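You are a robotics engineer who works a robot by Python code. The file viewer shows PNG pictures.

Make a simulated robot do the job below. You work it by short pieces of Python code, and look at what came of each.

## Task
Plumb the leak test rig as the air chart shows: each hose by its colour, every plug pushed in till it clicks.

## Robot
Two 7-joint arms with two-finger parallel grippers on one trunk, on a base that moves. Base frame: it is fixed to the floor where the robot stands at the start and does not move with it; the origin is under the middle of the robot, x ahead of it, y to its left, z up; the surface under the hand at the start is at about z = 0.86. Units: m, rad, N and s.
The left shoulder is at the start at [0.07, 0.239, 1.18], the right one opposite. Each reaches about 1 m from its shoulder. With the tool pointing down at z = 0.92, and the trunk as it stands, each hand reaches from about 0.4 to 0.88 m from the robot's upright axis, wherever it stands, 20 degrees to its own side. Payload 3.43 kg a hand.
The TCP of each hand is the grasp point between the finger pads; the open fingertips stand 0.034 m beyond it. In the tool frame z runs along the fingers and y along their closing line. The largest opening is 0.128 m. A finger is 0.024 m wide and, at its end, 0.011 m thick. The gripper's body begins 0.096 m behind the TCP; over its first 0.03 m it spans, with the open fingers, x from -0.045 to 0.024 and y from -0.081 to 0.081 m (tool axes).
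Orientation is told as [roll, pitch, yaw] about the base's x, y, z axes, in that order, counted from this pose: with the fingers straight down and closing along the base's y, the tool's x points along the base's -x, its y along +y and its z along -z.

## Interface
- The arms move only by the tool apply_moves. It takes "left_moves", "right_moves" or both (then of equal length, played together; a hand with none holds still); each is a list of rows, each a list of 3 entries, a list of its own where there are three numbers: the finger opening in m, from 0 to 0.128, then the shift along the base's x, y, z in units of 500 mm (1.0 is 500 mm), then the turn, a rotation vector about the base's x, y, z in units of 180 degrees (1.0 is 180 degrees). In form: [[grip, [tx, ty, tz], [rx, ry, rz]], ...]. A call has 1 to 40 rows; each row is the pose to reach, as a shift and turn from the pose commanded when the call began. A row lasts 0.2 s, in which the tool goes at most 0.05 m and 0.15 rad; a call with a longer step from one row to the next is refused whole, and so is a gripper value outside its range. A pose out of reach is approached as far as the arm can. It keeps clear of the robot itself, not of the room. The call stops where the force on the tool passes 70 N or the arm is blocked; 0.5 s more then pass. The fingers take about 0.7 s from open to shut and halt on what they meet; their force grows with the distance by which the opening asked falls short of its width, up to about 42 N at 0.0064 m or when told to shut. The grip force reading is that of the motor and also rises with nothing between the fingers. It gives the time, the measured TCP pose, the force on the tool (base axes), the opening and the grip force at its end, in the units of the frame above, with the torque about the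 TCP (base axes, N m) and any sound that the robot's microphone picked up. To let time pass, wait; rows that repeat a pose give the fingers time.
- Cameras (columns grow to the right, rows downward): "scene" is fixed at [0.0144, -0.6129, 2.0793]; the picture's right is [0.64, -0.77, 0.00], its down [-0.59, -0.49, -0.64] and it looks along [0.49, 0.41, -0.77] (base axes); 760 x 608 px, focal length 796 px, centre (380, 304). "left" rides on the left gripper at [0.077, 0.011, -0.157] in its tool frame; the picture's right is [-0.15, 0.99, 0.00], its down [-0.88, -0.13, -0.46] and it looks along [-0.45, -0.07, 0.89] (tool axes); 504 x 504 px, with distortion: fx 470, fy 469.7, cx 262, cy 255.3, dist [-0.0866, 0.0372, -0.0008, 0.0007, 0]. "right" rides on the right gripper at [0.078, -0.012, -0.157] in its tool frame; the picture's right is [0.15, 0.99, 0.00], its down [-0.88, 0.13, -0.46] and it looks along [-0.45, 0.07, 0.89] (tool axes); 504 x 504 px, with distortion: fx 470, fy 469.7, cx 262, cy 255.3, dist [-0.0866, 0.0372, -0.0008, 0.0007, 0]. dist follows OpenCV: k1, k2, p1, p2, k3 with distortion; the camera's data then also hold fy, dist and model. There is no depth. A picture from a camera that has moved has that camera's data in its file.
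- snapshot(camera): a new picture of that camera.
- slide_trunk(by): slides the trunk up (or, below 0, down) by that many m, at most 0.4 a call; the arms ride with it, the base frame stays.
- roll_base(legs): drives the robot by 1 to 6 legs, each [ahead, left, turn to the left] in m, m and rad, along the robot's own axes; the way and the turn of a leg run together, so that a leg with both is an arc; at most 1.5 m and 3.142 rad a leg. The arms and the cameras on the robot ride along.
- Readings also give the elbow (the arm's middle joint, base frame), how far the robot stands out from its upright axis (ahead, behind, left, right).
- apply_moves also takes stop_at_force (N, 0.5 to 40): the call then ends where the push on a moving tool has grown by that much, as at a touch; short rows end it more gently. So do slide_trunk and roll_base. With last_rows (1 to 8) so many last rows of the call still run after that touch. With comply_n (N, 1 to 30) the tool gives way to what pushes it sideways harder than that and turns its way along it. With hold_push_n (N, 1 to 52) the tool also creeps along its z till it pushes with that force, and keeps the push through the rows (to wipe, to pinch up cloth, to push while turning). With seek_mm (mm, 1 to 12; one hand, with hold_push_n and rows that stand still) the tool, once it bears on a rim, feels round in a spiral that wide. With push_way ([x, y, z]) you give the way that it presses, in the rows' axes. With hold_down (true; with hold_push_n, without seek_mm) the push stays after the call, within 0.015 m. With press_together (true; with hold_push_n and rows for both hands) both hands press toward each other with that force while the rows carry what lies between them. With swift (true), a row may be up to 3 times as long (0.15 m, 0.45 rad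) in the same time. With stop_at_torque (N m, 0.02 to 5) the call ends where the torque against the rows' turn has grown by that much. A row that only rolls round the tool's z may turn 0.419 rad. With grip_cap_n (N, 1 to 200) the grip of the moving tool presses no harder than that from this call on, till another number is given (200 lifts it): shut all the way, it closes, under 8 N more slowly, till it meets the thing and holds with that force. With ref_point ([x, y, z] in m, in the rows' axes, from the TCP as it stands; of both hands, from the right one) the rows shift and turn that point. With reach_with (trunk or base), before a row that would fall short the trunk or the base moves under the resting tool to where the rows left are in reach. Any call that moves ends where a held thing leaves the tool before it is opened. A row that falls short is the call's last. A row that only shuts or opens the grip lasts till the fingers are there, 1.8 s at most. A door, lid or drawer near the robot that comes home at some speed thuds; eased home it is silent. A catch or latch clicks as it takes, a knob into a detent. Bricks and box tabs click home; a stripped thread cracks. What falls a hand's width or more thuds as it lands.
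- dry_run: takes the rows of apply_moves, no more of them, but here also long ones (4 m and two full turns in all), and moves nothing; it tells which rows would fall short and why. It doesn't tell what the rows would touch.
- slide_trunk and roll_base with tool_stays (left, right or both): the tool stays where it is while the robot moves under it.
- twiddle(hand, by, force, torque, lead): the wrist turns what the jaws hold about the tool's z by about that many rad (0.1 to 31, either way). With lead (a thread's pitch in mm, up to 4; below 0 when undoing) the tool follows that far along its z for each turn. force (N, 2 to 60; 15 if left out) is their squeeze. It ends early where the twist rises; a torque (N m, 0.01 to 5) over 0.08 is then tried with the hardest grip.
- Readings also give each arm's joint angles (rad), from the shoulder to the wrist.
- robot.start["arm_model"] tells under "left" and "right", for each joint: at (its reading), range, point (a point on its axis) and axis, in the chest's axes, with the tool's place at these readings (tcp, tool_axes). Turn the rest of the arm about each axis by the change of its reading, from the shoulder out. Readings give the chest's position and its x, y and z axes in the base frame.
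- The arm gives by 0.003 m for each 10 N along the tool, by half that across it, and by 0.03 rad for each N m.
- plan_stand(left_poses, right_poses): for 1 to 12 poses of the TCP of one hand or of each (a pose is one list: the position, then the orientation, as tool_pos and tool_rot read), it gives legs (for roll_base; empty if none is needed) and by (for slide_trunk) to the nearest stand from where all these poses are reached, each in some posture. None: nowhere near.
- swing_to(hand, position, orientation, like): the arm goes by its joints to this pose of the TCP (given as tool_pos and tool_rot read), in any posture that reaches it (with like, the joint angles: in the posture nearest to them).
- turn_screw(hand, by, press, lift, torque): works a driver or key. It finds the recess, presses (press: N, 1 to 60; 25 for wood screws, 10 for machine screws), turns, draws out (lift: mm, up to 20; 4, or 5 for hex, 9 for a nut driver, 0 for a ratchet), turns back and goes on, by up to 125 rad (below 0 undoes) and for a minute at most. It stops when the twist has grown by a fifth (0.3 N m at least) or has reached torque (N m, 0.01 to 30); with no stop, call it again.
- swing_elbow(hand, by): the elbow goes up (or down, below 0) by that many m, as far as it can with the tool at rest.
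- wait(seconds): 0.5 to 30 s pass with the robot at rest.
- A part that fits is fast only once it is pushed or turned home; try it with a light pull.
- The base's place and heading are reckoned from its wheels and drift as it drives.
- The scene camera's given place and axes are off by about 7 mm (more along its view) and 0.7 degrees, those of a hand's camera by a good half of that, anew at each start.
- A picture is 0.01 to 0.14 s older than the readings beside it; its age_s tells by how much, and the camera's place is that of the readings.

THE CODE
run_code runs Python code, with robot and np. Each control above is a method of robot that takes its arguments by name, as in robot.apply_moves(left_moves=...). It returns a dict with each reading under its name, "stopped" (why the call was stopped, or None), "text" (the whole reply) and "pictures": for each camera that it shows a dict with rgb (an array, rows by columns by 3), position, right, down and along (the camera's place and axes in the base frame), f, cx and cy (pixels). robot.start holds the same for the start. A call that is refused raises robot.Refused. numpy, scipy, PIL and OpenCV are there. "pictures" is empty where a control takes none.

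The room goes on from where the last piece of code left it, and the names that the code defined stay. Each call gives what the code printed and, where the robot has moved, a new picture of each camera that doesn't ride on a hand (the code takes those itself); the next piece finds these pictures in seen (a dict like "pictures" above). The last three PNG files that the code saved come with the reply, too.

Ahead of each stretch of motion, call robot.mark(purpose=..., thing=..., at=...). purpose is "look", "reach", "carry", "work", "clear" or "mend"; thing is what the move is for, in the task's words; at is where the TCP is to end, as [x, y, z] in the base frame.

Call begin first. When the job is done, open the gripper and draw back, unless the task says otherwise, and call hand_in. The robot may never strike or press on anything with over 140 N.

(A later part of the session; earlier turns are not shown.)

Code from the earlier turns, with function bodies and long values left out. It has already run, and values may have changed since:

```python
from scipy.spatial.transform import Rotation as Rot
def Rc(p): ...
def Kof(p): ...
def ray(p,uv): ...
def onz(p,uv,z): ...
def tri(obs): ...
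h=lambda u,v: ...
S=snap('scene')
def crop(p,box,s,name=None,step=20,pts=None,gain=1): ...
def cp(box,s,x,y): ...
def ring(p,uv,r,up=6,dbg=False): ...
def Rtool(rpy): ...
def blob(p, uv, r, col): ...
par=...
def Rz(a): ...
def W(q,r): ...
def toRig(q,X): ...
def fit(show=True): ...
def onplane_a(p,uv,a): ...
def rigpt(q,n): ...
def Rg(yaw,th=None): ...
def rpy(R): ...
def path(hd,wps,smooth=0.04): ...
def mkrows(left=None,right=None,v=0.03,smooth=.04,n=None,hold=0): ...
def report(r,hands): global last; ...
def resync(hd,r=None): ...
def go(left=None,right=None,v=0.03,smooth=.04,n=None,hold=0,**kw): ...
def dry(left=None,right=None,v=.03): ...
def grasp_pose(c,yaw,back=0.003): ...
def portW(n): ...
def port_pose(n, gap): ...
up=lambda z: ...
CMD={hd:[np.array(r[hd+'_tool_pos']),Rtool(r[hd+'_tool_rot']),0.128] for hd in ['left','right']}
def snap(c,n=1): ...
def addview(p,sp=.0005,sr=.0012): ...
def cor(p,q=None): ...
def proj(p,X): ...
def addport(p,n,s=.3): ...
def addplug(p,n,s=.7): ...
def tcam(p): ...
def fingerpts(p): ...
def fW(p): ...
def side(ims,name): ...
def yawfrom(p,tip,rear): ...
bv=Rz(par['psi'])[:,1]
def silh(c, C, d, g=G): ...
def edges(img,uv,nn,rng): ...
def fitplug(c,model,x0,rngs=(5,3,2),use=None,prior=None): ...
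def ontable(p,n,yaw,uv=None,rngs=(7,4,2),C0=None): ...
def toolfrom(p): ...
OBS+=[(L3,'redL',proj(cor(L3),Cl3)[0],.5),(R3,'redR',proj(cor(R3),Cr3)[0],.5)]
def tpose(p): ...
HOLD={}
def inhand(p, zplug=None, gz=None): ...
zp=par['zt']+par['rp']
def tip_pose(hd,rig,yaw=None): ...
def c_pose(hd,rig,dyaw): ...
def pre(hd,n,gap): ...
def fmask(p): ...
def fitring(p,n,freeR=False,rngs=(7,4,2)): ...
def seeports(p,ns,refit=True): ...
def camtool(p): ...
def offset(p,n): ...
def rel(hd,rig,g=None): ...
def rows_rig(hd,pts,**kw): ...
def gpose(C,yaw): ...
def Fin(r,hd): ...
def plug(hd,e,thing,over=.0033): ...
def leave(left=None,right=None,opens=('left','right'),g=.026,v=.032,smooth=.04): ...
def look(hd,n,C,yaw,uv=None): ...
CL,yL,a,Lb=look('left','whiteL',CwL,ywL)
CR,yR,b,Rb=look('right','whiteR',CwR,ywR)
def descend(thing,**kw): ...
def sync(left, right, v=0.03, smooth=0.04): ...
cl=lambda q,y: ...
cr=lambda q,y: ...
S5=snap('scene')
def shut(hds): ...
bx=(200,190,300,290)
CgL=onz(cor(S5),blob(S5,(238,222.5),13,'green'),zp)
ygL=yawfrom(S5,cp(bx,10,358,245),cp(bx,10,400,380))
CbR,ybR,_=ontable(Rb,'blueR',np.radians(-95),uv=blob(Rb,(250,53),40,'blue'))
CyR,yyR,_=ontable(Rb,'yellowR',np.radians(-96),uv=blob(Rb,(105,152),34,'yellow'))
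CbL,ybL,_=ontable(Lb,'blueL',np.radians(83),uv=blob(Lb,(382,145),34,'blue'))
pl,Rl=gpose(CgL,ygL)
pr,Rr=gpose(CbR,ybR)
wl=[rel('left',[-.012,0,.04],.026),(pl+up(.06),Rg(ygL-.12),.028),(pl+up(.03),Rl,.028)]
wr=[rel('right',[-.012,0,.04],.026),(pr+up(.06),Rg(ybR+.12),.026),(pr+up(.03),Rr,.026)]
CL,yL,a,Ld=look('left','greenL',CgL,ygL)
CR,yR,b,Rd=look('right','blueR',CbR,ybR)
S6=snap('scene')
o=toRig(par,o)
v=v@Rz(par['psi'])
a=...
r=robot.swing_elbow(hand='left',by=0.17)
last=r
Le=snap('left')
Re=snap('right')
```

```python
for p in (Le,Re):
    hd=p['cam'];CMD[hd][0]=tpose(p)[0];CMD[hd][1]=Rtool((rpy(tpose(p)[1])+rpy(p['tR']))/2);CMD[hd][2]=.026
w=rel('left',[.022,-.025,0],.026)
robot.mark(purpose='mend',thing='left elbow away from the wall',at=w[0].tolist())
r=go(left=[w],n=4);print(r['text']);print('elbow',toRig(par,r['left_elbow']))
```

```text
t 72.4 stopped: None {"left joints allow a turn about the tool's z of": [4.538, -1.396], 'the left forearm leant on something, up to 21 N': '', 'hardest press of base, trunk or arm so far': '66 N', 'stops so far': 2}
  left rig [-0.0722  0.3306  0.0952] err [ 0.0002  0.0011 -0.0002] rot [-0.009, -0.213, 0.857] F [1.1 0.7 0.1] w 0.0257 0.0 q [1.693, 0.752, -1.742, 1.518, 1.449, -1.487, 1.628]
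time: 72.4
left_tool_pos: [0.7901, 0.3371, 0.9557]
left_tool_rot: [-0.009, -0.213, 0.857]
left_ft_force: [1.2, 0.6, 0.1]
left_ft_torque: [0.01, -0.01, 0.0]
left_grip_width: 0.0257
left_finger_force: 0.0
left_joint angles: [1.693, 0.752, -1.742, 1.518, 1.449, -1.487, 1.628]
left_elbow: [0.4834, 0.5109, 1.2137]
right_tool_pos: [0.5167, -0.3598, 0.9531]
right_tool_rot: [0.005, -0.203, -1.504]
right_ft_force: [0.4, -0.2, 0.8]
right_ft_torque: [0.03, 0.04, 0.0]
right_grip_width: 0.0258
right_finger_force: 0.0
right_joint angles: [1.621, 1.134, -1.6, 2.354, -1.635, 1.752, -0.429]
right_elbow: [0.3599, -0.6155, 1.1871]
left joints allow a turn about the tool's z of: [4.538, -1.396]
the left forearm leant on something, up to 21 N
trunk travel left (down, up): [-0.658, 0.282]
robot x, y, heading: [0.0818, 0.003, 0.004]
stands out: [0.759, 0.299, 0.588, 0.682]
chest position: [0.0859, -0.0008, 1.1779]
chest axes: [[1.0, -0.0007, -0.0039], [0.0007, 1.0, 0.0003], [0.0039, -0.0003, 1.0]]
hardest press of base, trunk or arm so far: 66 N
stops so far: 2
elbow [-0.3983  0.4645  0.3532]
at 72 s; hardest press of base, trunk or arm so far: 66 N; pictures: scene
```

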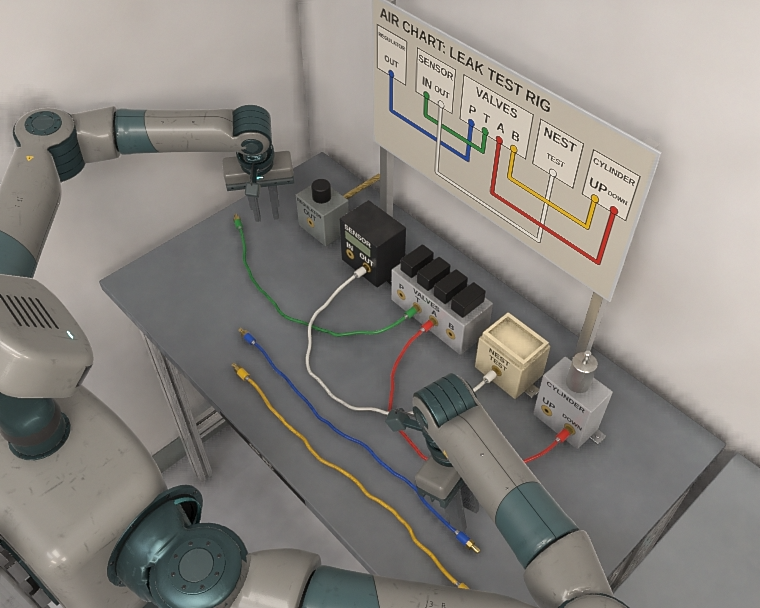

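```python
def elbow(hd,p,R,ch=None):
    ch=np.array(last['chest position']) if ch is None else ch; sg=1 if hd=='left' else -1
    sh=ch+[.065,.2395*sg,0]; wr=p-R[:,2]*.236; d=wr-sh; D=np.linalg.norm(d); d/=D; x=(D*D+.43**2-.338**2)/(2*D); rr=np.sqrt(max(.43**2-x*x,0))
    o=bv*sg-d*(d@bv)*sg; o/=np.linalg.norm(o); return toRig(par,sh+d*x+o*rr)[1],D
def elbows(hd,wps,ch=None):
    D,_=path(hd,wps); e=np.array([elbow(hd,CMD[hd][0]+x[:3],Rot.from_rotvec(x[3:6]).as_matrix()@CMD[hd][1],ch) for x in D[::10]]); return round(np.abs(e[:,0]).max(),3),round(e[:,1].max(),3)
print('now',elbow('left',*CMD['left'][:2]))
ch=np.array(last['chest position'])+[-.04,-.05,0]
print('greenL',elbow('left',pl,Rl,ch),'blueL',elbow('left',*gpose(CbL,ybL),ch),[(n,np.round(elbow('left',*pre('left',n,-.017),ch),3)) for n in['in','reg','B']],elbow('right',*pre('right','P',-.017),ch),elbow('right',*gpose(CyR,yyR),ch))
robot.mark(purpose='mend',thing='left elbow away from the wall',at=CMD['left'][0].tolist())
r=robot.roll_base(legs=[[-.04,-.05,0]],tool_stays='both');report(r,['left','right']);print(r['text']);print('elbow',toRig(par,r['left_elbow']))
Lf=snap('left');Rf=snap('right')
for p in (Lf,Rf): print(toolfrom(p)[0]-CMD[p['cam']][0],rpy(toolfrom(p)[1])-rpy(CMD[p['cam']][1]))
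crop(Lf,(0,0,504,400),2,'a.png',step=50,pts=proj(cor(Lf),[CgL,portW('reg')]));crop(Rf,(0,0,504,400),2,'b.png',step=50,pts=proj(cor(Rf),[CbR,CyR]))
```

```text
now (np.float64(0.460141096748932), np.float64(0.6072433724611397))
greenL (np.float64(0.42638468668517376), np.float64(0.6601119811473732)) blueL (np.float64(0.38646302117530157), np.float64(0.46398296237099007)) [('in', array([0.327, 0.656])), ('reg', array([0.374, 0.678])), ('B', array([0.125, 0.691]))] (np.float64(-0.2863689301678011), np.float64(0.705250187030315)) (np.float64(-0.7359211279268612), np.float64(0.3508627238692563))
t 74.8 stopped: None {'hardest press of base, trunk or arm so far': '66 N', 'stops so far': 2}
  left rig [-0.0729  0.3322  0.095 ] err [-0.0003  0.0027 -0.0004] rot [-0.009, -0.213, 0.857] F [ 0.4  0.1 -0.1] w 0.0257 0.0 q [1.686, 0.735, -1.752, 1.309, 1.468, -1.449, 1.438]
  right rig [-0.2554 -0.3947  0.0926] err [ 0.003  -0.0004 -0.0008] rot [0.003, -0.206, -1.501] F [ 0.2 -0.6 -0.6] w 0.0258 0.1 q [1.607, 0.965, -1.588, 2.25, -1.627, 1.758, -0.363]
time: 74.8
left_tool_pos: [0.7896, 0.3387, 0.9555]
left_tool_rot: [-0.009, -0.213, 0.857]
left_ft_force: [0.4, 0.0, -0.1]
left_ft_torque: [0.02, -0.02, 0.0]
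left_grip_width: 0.0257
left_finger_force: 0.0
left_joint angles: [1.686, 0.735, -1.752, 1.309, 1.468, -1.449, 1.438]
left_elbow: [0.4467, 0.4553, 1.2126]
right_tool_pos: [0.5172, -0.3595, 0.9531]
right_tool_rot: [0.003, -0.206, -1.501]
right_ft_force: [0.1, -0.6, -0.6]
right_ft_torque: [-0.01, 0.01, -0.01]
right_grip_width: 0.0258
right_finger_force: 0.1
right_joint angles: [1.607, 0.965, -1.588, 2.25, -1.627, 1.758, -0.363]
right_elbow: [0.3803, -0.6256, 1.1873]
trunk travel left (down, up): [-0.658, 0.282]
robot x, y, heading: [0.0411, -0.0504, 0.001]
stands out: [0.799, 0.299, 0.581, 0.643]
chest position: [0.0456, -0.0511, 1.1785]
chest axes: [[1.0, 0.0005, -0.0042], [-0.0005, 1.0, 0.0001], [0.0042, -0.0001, 1.0]]
hardest press of base, trunk or arm so far: 66 N
stops so far: 2
elbow [-0.4277  0.4048  0.3521]
[0.0016 0.0006 0.0001] [-0.002   0.0037  0.0011]
[ 0.0016  0.0008 -0.0001] [-0.0026 -0.0017  0.0031]
at 75 s; hardest press of base, trunk or arm so far: 66 N; pictures: scene, a.png, b.png
```

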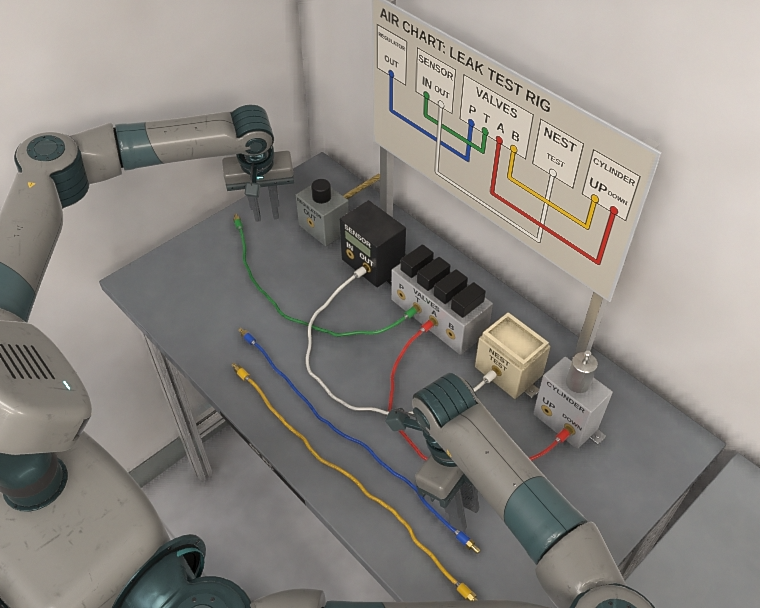

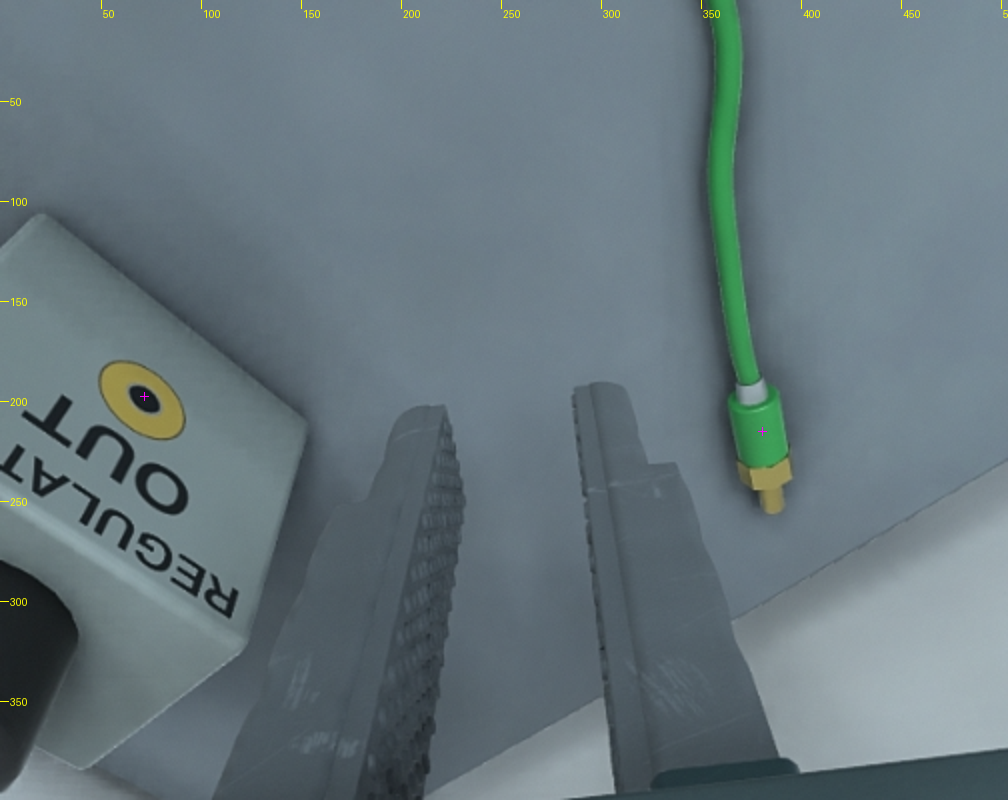

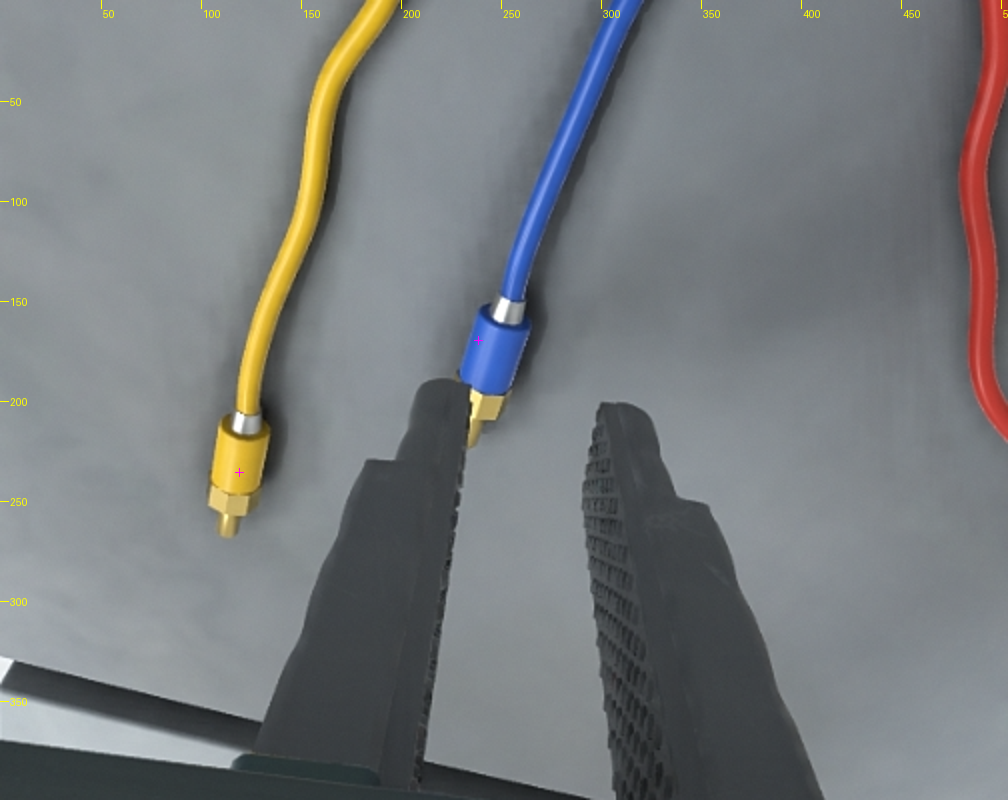

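```python
CMD['left'][0]+=[.0009,.0012,-.0002];CMD['right'][0]+=[.0017,.0003,-.0002]
CL,yL,a,Lg=look('left','greenL',CgL,ygL);a.save('a.png')
p,R=gpose(CL,yL);w=[(p+up(.03),R,.028),(p,R,.028)];print('elbow',elbows('left',w))
robot.mark(purpose='reach',thing='green hose plug',at=p.tolist())
r=go(left=w,v=.014,smooth=.02);print('elbow',toRig(par,r['left_elbow']))
Lh=snap('left');C2,y2,im=ontable(Lh,'greenL',yL,C0=CL);im.save('b.png')
o,Rt=camtool(Lh);ct=Rt.T@(C2-o);print('plug in tool',ct,'dyaw',y2-rpy(Rt)[2])
if not r['stopped'] and r['left_ft_force'][2]<5 and abs(ct[1])<.002 and abs(ct[0]+.004)<.0025: print(shut(['left']))
```

```text
res {'tip': (-0.23, 0.05), 'fr': (0.17, 0.08), 'sl': (0.2, 0.05), 'st': (-0.15, 0.1)}
greenL [-0.0971  0.4057  0.0074] shift [-0.0014 -0.0032  0.    ] yaw 58.51752667714482 58.12883605924419
  moved [-0.0005 -0.0027 -0.    ] cam err [ 0.0007 -0.0006  0.0003] tool err [-0.0012  0.0015 -0.0002]
elbow (np.float64(0.426), np.float64(0.659))
t 77.4 stopped: None {"left joints allow a turn about the tool's z of": [4.363, -1.396], 'hardest press of base, trunk or arm so far': '66 N', 'stops so far': 2}
  left rig [-0.1028  0.3969  0.0356] err [-0.0012 -0.0001  0.0001] rot [-0.001, -0.206, 1.02] F [0.9 1.4 2.2] w 0.0291 0.1 q [1.611, 0.826, -1.782, 1.29, 1.436, -1.384, 1.51]
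elbow [-0.452  0.428  0.324]
  res {'tip': (-0.29, 0.05), 'fr': (0.21, 0.14), 'sl': (0.2, 0.09), 'st': (-0.1, 0.11)}
greenL [-0.0981  0.407   0.0074] shift [-0.0003  0.001   0.    ] yaw 58.007354764348385 58.51752667714482
plug in tool [-0.0033  0.0002  0.0291] dyaw -0.006529973963892655
t 78.0 stopped: None {'left_mean force': [0.31, 0.84, 1.0], 'right_mean force': [0.09, -0.03, 0.24], "left joints allow a turn about the tool's z of": [4.363, -1.396], 'hardest press of base, trunk or arm so far': '66 N', 'stops so far': 2}
  left rig [-0.1024  0.3972  0.0359] err [-0.0008  0.0001  0.0004] rot [0.003, -0.206, 1.019] F [-1.  -0.2  1.6] w 0.0131 42.1 q [1.611, 0.824, -1.782, 1.288, 1.436, -1.386, 1.511]
  res {'fr': (0.21, 0.19), 'tip': (-0.19, 0.05)}
left in hand: down 0.0282 ahead [0.0102]
True
at 78 s; hardest press of base, trunk or arm so far: 66 N; pictures: scene, a.png, b.png, c.png
```

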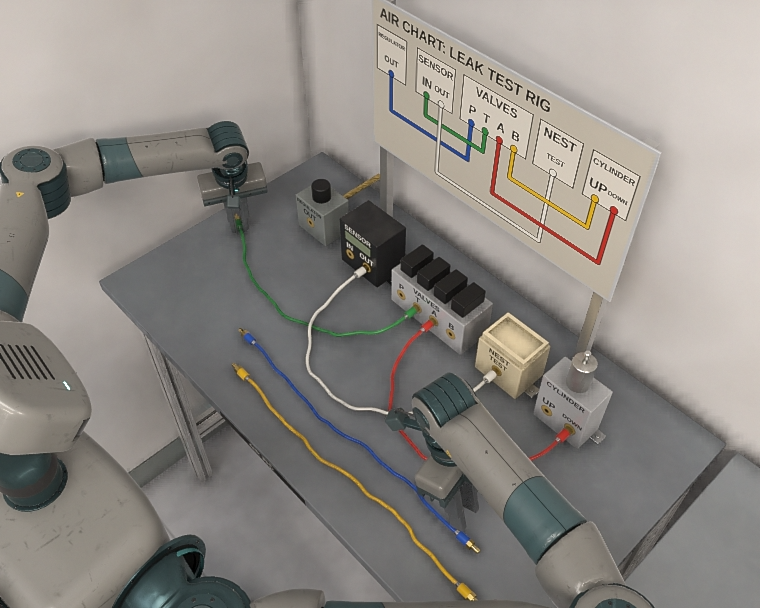

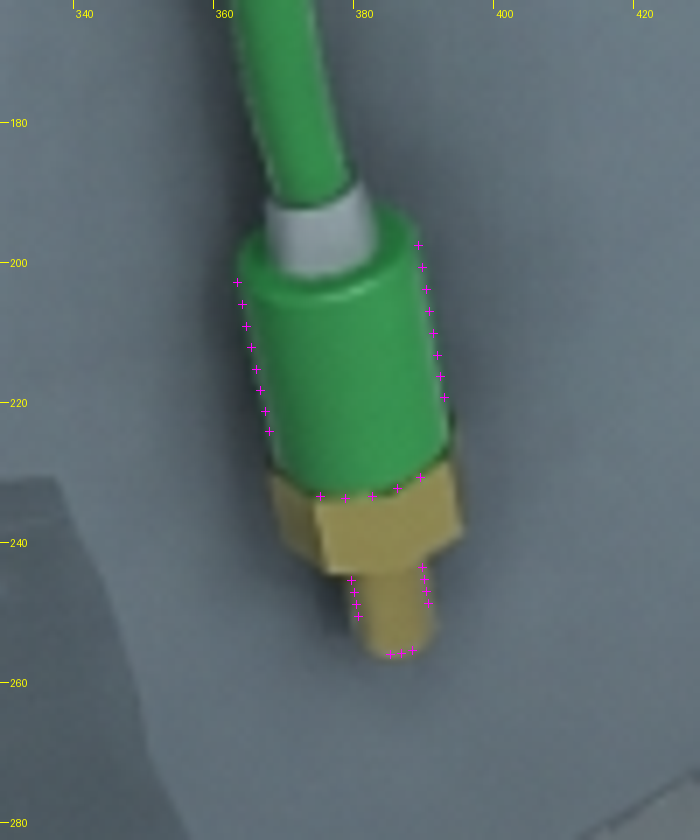

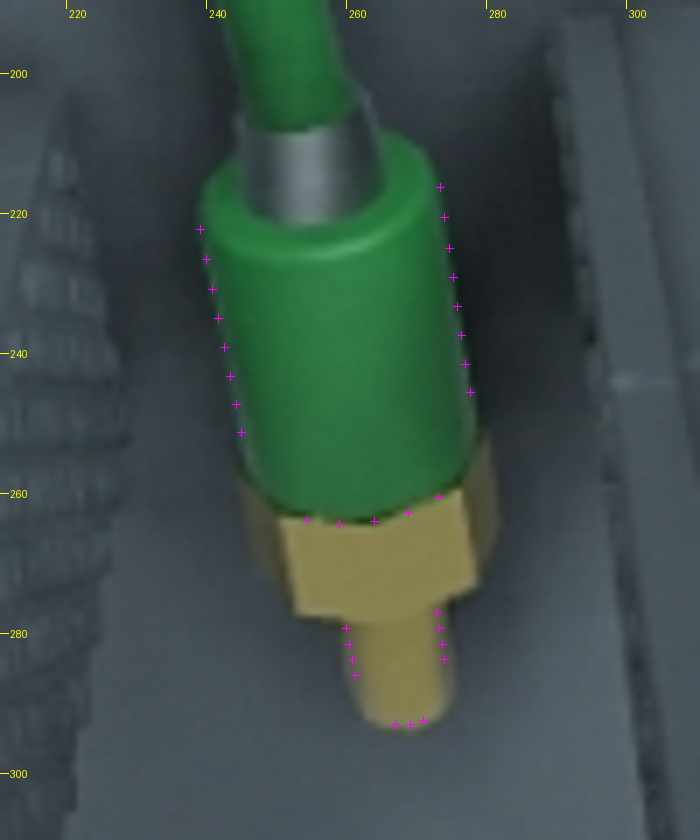

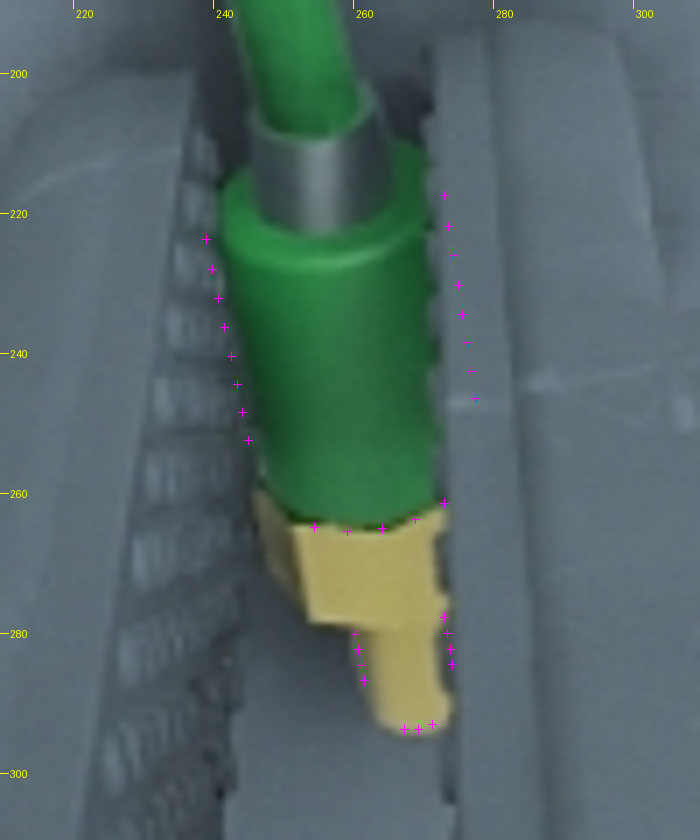

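```python
bI=rigpt(par,'in')[1]
w=[cl([-.088,.395,.05],55),cl([-.066,.25,.055],15),cl([-.058,bI+.003,.042],0),(*pre('left','in',.008),0)];print(elbows('left',w))
robot.mark(purpose='carry',thing='green hose plug to sensor IN',at=w[-1][0].tolist())
r=go(left=w,v=.028)
def seeports(p,ns,refit=True):
    addview(p,.001,.0015)
    for n in ns:
        o=fitring(p,n)
        if o: OBS.append((p,n,o[1],.3))
    if refit: fit(False); print({k:round(par[k],4) for k in ['x0','psi','zt','hp','rp','dp']},'view',np.round([par[p['vid']+str(i)]*1e3 for i in range(6)],1))
Li=snap('left');crop(Li,(0,0,504,504),2,'a.png',step=50,pts=proj(cor(Li),[portW(n) for n in ['in','out']]))
if not r['stopped']: seeports(Lf,['reg'],False);seeports(Li,['in']);eL=offset(Li,'in')
```

```text
(np.float64(0.427), np.float64(0.659))
t 81.6 stopped: None {"left joints allow a turn about the tool's z of": [3.665, -2.269], 'hardest press of base, trunk or arm so far': '66 N', 'stops so far': 2}
  left rig [-0.0517  0.1503  0.0654] err [-0.002  -0.0021 -0.0008] rot [-0.005, -0.206, -0.128] F [-0.8  0.6 -1. ] w 0.0131 42.3 q [1.625, 0.569, -1.716, 1.422, 1.494, -1.306, 0.744]
 ring reg off mm [-0.06  1.3 ] n 63 res 0.02
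 ring in off mm [1.39 1.21] n 20 res 0.01
rms 0.5508781361658522 [('right', 'redR', array([-1.9, -1. ]))]
{'x0': 0.8204, 'psi': -0.1266, 'zt': 0.8605, 'hp': 0.038, 'rp': 0.0074, 'dp': 0.0439} view [-1.1 -0.5  0.1  0.3 -0.5  0. ]
 ring in off mm [-0.04  0.05] n 20 res 0.01
 port-tip (in,left,up) mm [9.14 2.1  0.48] dir [ 1.     -0.0021 -0.004 ]
at 82 s; hardest press of base, trunk or arm so far: 66 N; pictures: scene, a.png
```

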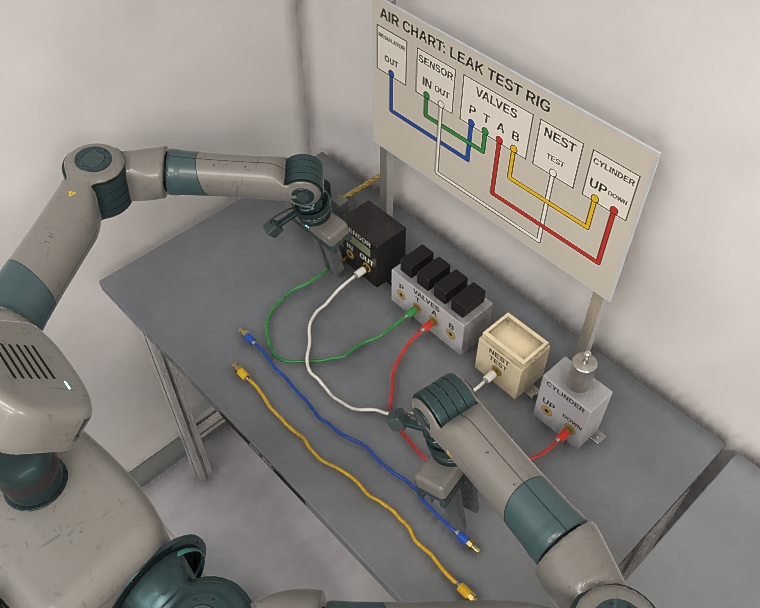

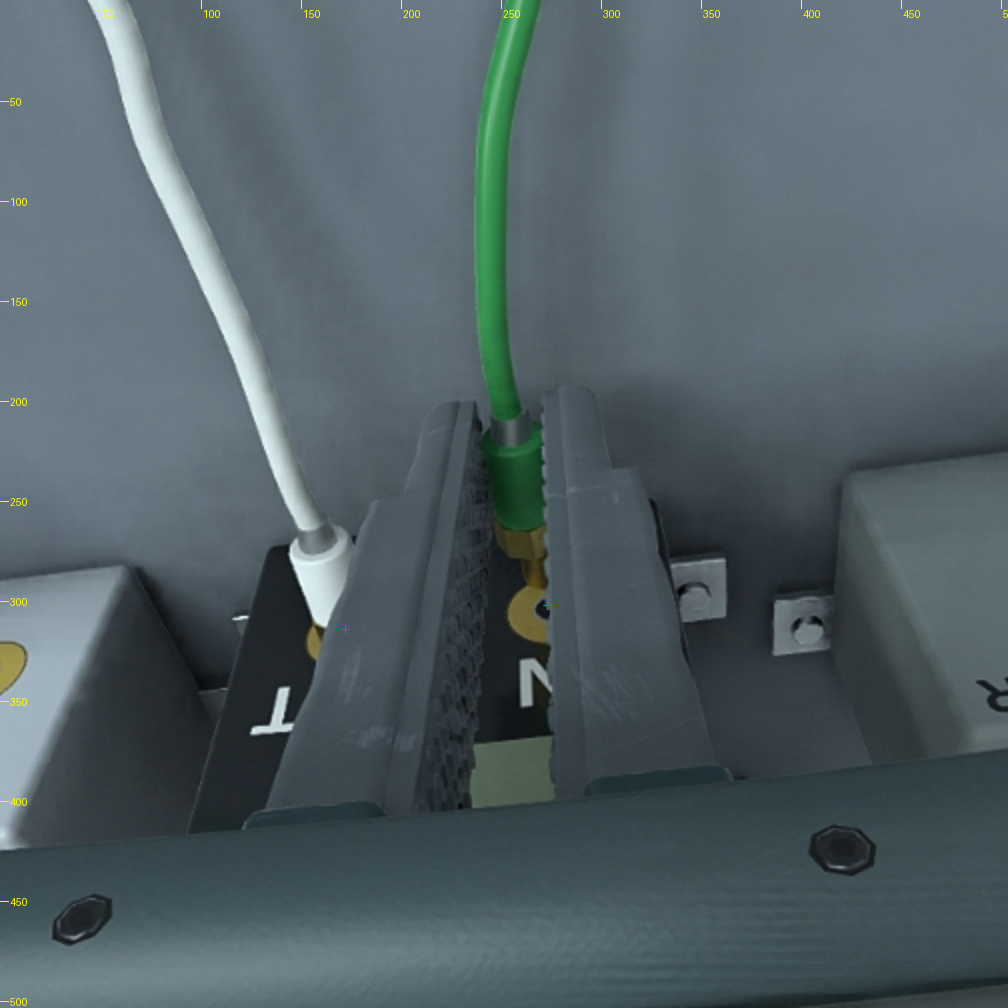

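```python
ok,i1=plug('left',eL+[0,-.0003,.0002],'green hose plug into sensor IN')
side(i1,'a.png');S7=snap('scene');crop(S7,(210,270,460,500),4,'c.png')
```

```text
t 84.0 stopped: None {"left joints allow a turn about the tool's z of": [3.665, -2.269], 'heard': 'snap', 'hardest press of base, trunk or arm so far': '66 N', 'stops so far': 2}
  left rig [-0.0293  0.1534  0.0679] err [-0.0053 -0.0003  0.001 ] rot [0.0, -0.196, -0.126] F [-11.7   0.3   1.4] w 0.0131 41.7 q [1.614, 0.518, -1.7, 1.297, 1.515, -1.319, 0.667]
t 85.0 stopped: None {"left joints allow a turn about the tool's z of": [3.665, -2.269], 'hardest press of base, trunk or arm so far': '66 N', 'stops so far': 2}
  left rig [-0.0303  0.1539  0.0658] err [ 0.0017 -0.0007 -0.0011] rot [-0.002, -0.213, -0.127] F [ 7.8  0.2 -0.4] w 0.0131 42.6 q [1.614, 0.538, -1.698, 1.339, 1.494, -1.304, 0.693]
green hose plug into sensor IN HOLDS
at 85 s; hardest press of base, trunk or arm so far: 66 N; pictures: scene, a.png, c.png
```

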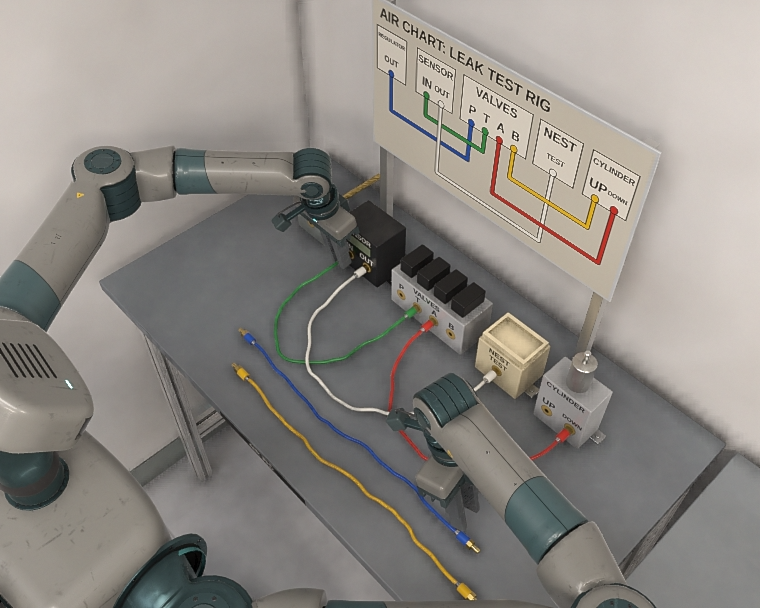

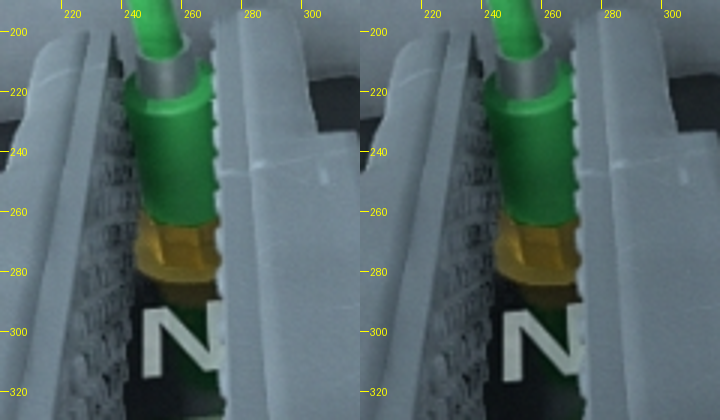

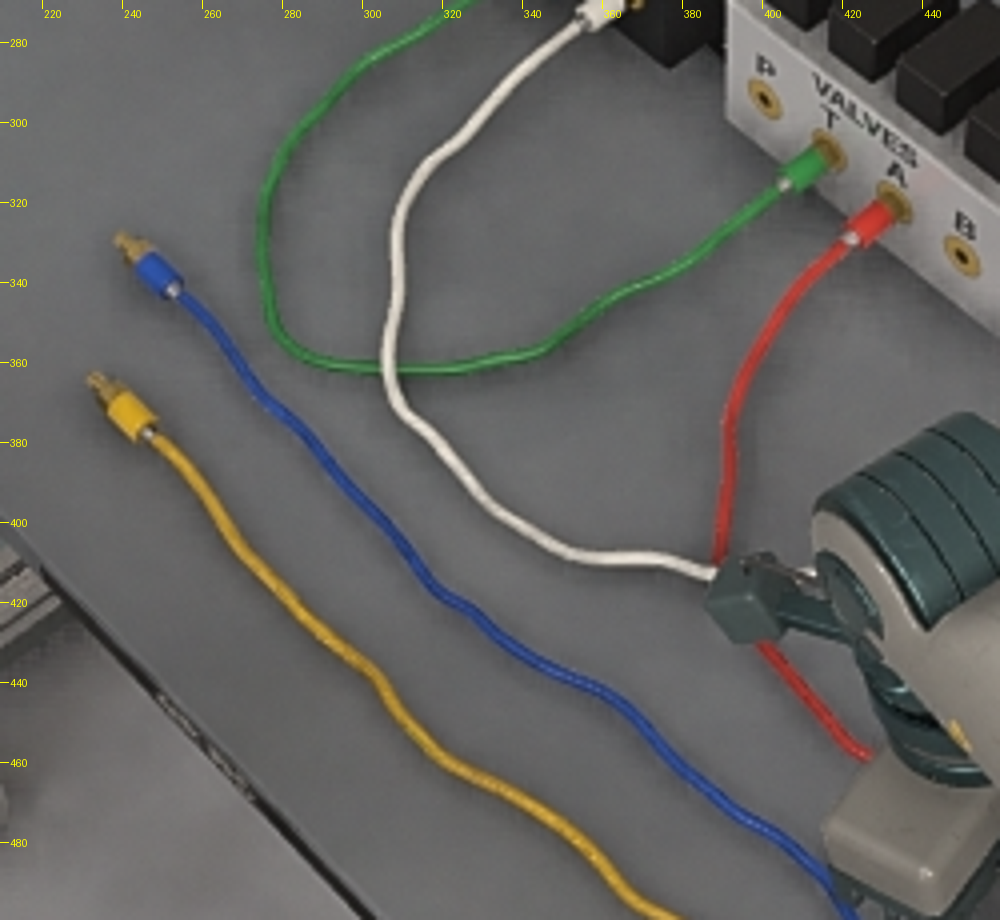

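```python
CMD['left'][0]+=[-.0008,-.0008,0]
CbR,ybR,_=ontable(Rf,'blueR',np.radians(-96),uv=blob(Rf,(247,174),30,'blue'))
pl,Rl=gpose(CbL,ybL);pr,Rr=gpose(CbR,ybR)
wl=[rel('left',[-.012,0,.04],.026),(pl+up(.06),Rg(ybL-.12),.026),(pl+up(.03),Rl,.026)]
wr=[(pr+up(.03),Rr,.026)]
print(elbows('left',wl));t=robot.dry_run(**mkrows(left=wl+[(pl,Rl,.026)],right=wr+[(pr,Rr,.026)]))['text'];print(t);assert 'every row' in t and elbows('left',wl)[0]<.445
robot.mark(purpose='reach',thing='blue hose plugs',at=pl.tolist())
r=leave(wl,wr);assert not r['stopped']
CL,yL,a,Lj=look('left','blueL',CbL,ybL);CR,yR,b,Rj=look('right','blueR',CbR,ybR)
side([a,b],'a.png');side([crop(Lj,(0,0,504,400),1,step=50),crop(Rj,(0,0,504,400),1,step=50)],'b.png')
```

```text
res {'tip': (0.24, 0.09), 'fr': (-0.27, 0.25), 'sl': (0.14, 0.1), 'st': (0.35, 0.53)}
blueR [-0.2629 -0.4102  0.0074] shift [0.0006 0.0031 0.    ] yaw -94.21651135129812 -96.00000000000001
(np.float64(0.389), np.float64(0.647))
every row is in reach
t 90.7 stopped: None {"left joints allow a turn about the tool's z of": [5.76, -0.175], "right joints allow a turn about the tool's z of": [3.142, -2.618], 'hardest press of base, trunk or arm so far': '66 N', 'stops so far': 2}
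  left rig [-0.2691  0.1298  0.0649] err [-0.0018  0.0002 -0.0006] rot [0.0, -0.211, 1.457] F [0.1 0.1 0.2] w 0.0259 0.2 q [1.674, 0.681, -1.763, 2.063, 1.515, -1.621, 2.833]
  right rig [-0.2629 -0.4005  0.065 ] err [ 0.0005 -0.0001 -0.0005] rot [-0.002, -0.211, -1.64] F [-0.5 -0.2 -0.6] w 0.0258 0.0 q [1.552, 0.974, -1.609, 2.246, -1.665, 1.74, -0.23]
  res {'tip': (-0.51, 0.05), 'fr': (0.19, 0.05), 'sl': (0.21, 0.07), 'st': (-0.2, 0.1)}
blueL [-0.2675  0.1391  0.0074] shift [-0.0001 -0.0027  0.    ] yaw 82.92651275573469 83.38536955060977
  moved [-0.0001 -0.0005 -0.    ] cam err [ 0.0003 -0.0006 -0.0006] tool err [-0.0018  0.0002 -0.0006]
  res {'tip': (-0.14, 0.05), 'fr': (0.15, 0.08), 'sl': (0.07, 0.05), 'st': (-0.02, 0.05)}
blueR [-0.2637 -0.41    0.0074] shift [0.0006 0.0034 0.    ] yaw -95.13650798983304 -94.21651135129812
  moved [-0.0008  0.0003  0.    ] cam err [-0.0011  0.0009  0.0004] tool err [ 0.0005 -0.0001 -0.0005]
at 91 s; hardest press of base, trunk or arm so far: 66 N; pictures: scene, a.png, b.png
```

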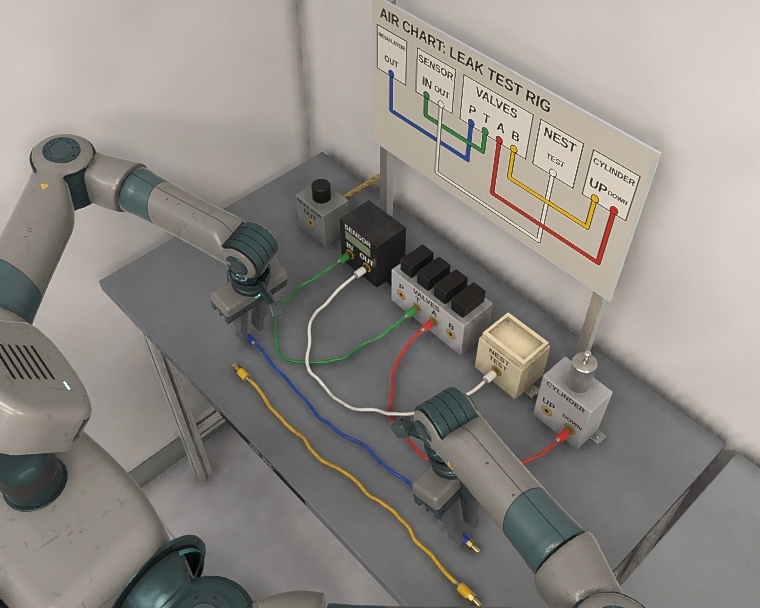

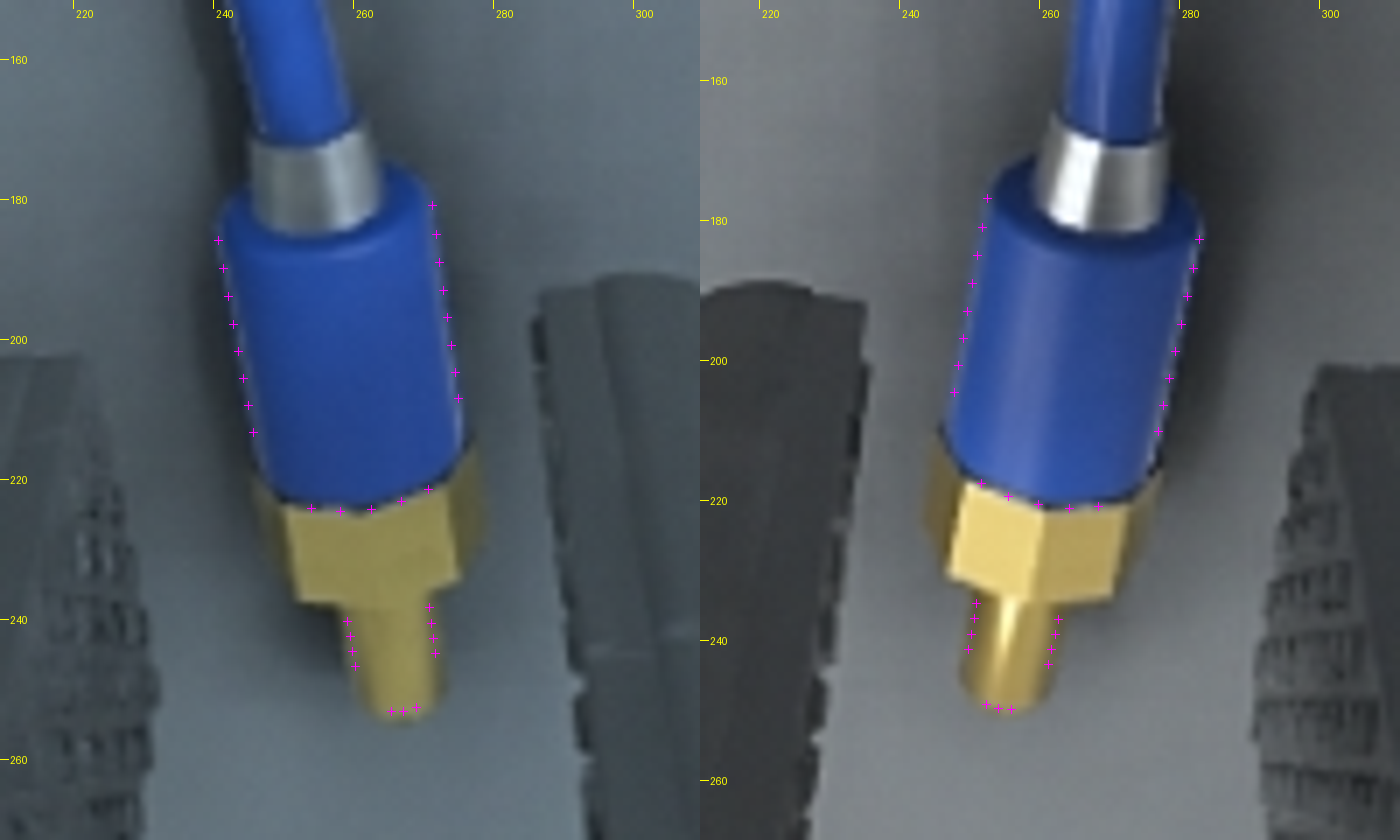

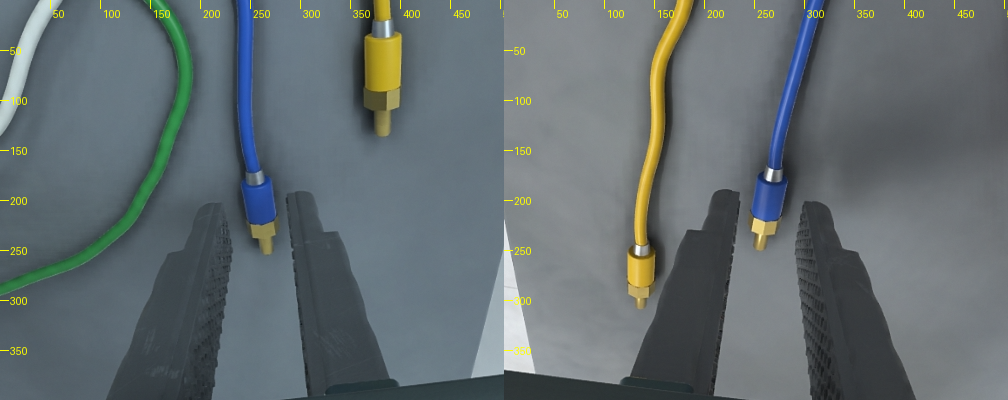

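```python
CyL,yyL,_=ontable(Lj,'yellowL',np.radians(80),uv=blob(Lj,(383,60),40,'yellow'))
ok=descend('blue hose plugs',left=(CL,yL,.026),right=(CR,yR,.026))
assert ok and not last['stopped'];assert shut(['left','right'])
assert all(.0085<HOLD[hd]['C']@HOLD[hd]['d']<.0125 for hd in HOLD)
bG=rigpt(par,'reg')[1];bP=rigpt(par,'P')[1]
wl=[cl([-.26,.142,.08],87),cl([-.125,.255,.125],45),cl([-.07,bG,.058],0),(*pre('left','reg',.008),0)]
wr=[cr([-.258,-.393,.08],-85),cr([-.135,-.17,.125],-45),cr([-.075,bP+.002,.066],0),(*pre('right','P',.008),0)]
print(elbows('left',wl),elbows('right',wr));assert elbows('left',wl)[0]<.445
robot.mark(purpose='carry',thing='blue hose to regulator OUT and valves P',at=wl[-1][0].tolist())
r=sync(wl,wr);assert not r['stopped']
Lk=snap('left');Rk=snap('right')
crop(Lk,(0,0,504,504),2,'a.png',step=50,pts=proj(cor(Lk),[portW('reg')]));crop(Rk,(0,0,504,504),2,'b.png',step=50,pts=proj(cor(Rk),[portW('P')]))
seeports(Lk,['reg'],False);seeports(Rk,['P']);eL=offset(Lk,'reg');eR=offset(Rk,'P')
```

```text
res {'tip': (-0.32, 0.05), 'fr': (0.18, 0.05), 'sl': (0.2, 0.06), 'st': (-0.35, 0.08)}
yellowL [-0.3249  0.0817  0.0074] shift [ 0.0001 -0.0017  0.    ] yaw 83.8381472287215 80.0
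t 92.0 stopped: None {"left joints allow a turn about the tool's z of": [5.76, -0.175], "right joints allow a turn about the tool's z of": [3.142, -2.793], 'hardest press of base, trunk or arm so far': '66 N', 'stops so far': 2}
  left rig [-0.2686  0.1291  0.0349] err [-0.001  -0.0005 -0.0006] rot [0.003, -0.211, 1.448] F [-0.1 -0.1  0.9] w 0.0259 0.0 q [1.623, 0.675, -1.784, 2.056, 1.456, -1.593, 2.833]
  right rig [-0.2615 -0.4014  0.0353] err [ 0.0017 -0.0008 -0.0002] rot [-0.001, -0.212, -1.657] F [-0.  -0.4  0.9] w 0.0257 0.0 q [1.494, 0.97, -1.632, 2.232, -1.728, 1.707, -0.22]
t 92.6 stopped: None {'left_mean force': [-0.02, 0.0, 0.32], 'right_mean force': [-0.43, 0.09, 0.59], "left joints allow a turn about the tool's z of": [5.76, -0.175], "right joints allow a turn about the tool's z of": [3.142, -2.793], 'hardest press of base, trunk or arm so far': '66 N', 'stops so far': 2}
  left rig [-0.2686  0.1296  0.0349] err [-0.0009 -0.     -0.0006] rot [-0.004, -0.205, 1.45] F [-0.8 -1.  -0.5] w 0.013 42.1 q [1.621, 0.681, -1.782, 2.059, 1.45, -1.588, 2.833]
  right rig [-0.2619 -0.4016  0.0353] err [ 0.0013 -0.0009 -0.0002] rot [-0.003, -0.212, -1.657] F [-0.1 -0.1 -0.5] w 0.0127 41.6 q [1.494, 0.972, -1.632, 2.232, -1.728, 1.705, -0.222]
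  res {'fr': (0.42, 0.3), 'tip': (-0.58, 0.05)}
left in hand: down 0.0281 ahead [0.011]
  res {'fr': (0.23, 0.12), 'tip': (-0.67, 0.05)}
right in hand: down 0.0282 ahead [0.0102]
(np.float64(0.418), np.float64(0.654)) (np.float64(0.676), np.float64(0.685))
every row is in reach
t 98.3 stopped: None {"left joints allow a turn about the tool's z of": [3.316, -2.443], "right joints allow a turn about the tool's z of": [5.236, -1.047], 'hardest press of base, trunk or arm so far': '66 N', 'stops so far': 2}
  left rig [-0.0532  0.279   0.0641] err [-0.0022  0.0016 -0.002 ] rot [-0.002, -0.208, -0.125] F [-0.2 -0.1 -0.6] w 0.013 42.1 q [1.621, 0.724, -1.7, 1.323, 1.532, -1.299, 0.483]
  right rig [-0.0494  0.0049  0.0651] err [ 0.0006  0.0008 -0.0011] rot [0.003, -0.211, -0.121] F [-0.3 -0.5 -0.5] w 0.0127 41.7 q [1.581, 0.038, -1.63, 1.155, -1.742, 1.449, -1.887]
 ring reg off mm [ 0.59 -1.76] n 26 res 0.02
 ring P off mm [ 1.13 -0.28] n 20 res 0.02
rms 0.5444942630955927 [('right', 'redR', array([-1.9, -1. ]))]
{'x0': 0.8204, 'psi': -0.1264, 'zt': 0.8605, 'hp': 0.038, 'rp': 0.0074, 'dp': 0.044} view [-0.8  0.  -0.  -0.  -0.4  0. ]
 ring reg off mm [ 0.07 -0.05] n 26 res 0.0
 port-tip (in,left,up) mm [ 9.26 -0.95  1.04] dir [ 1.      0.0012 -0.0019]
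 ring P off mm [ 0.02 -0.01] n 20 res 0.01
 port-tip (in,left,up) mm [ 7.88 -0.49  0.19] dir [1.     0.0045 0.0027]
at 98 s; hardest press of base, trunk or arm so far: 66 N; pictures: scene, c.png, a.png, b.png
```

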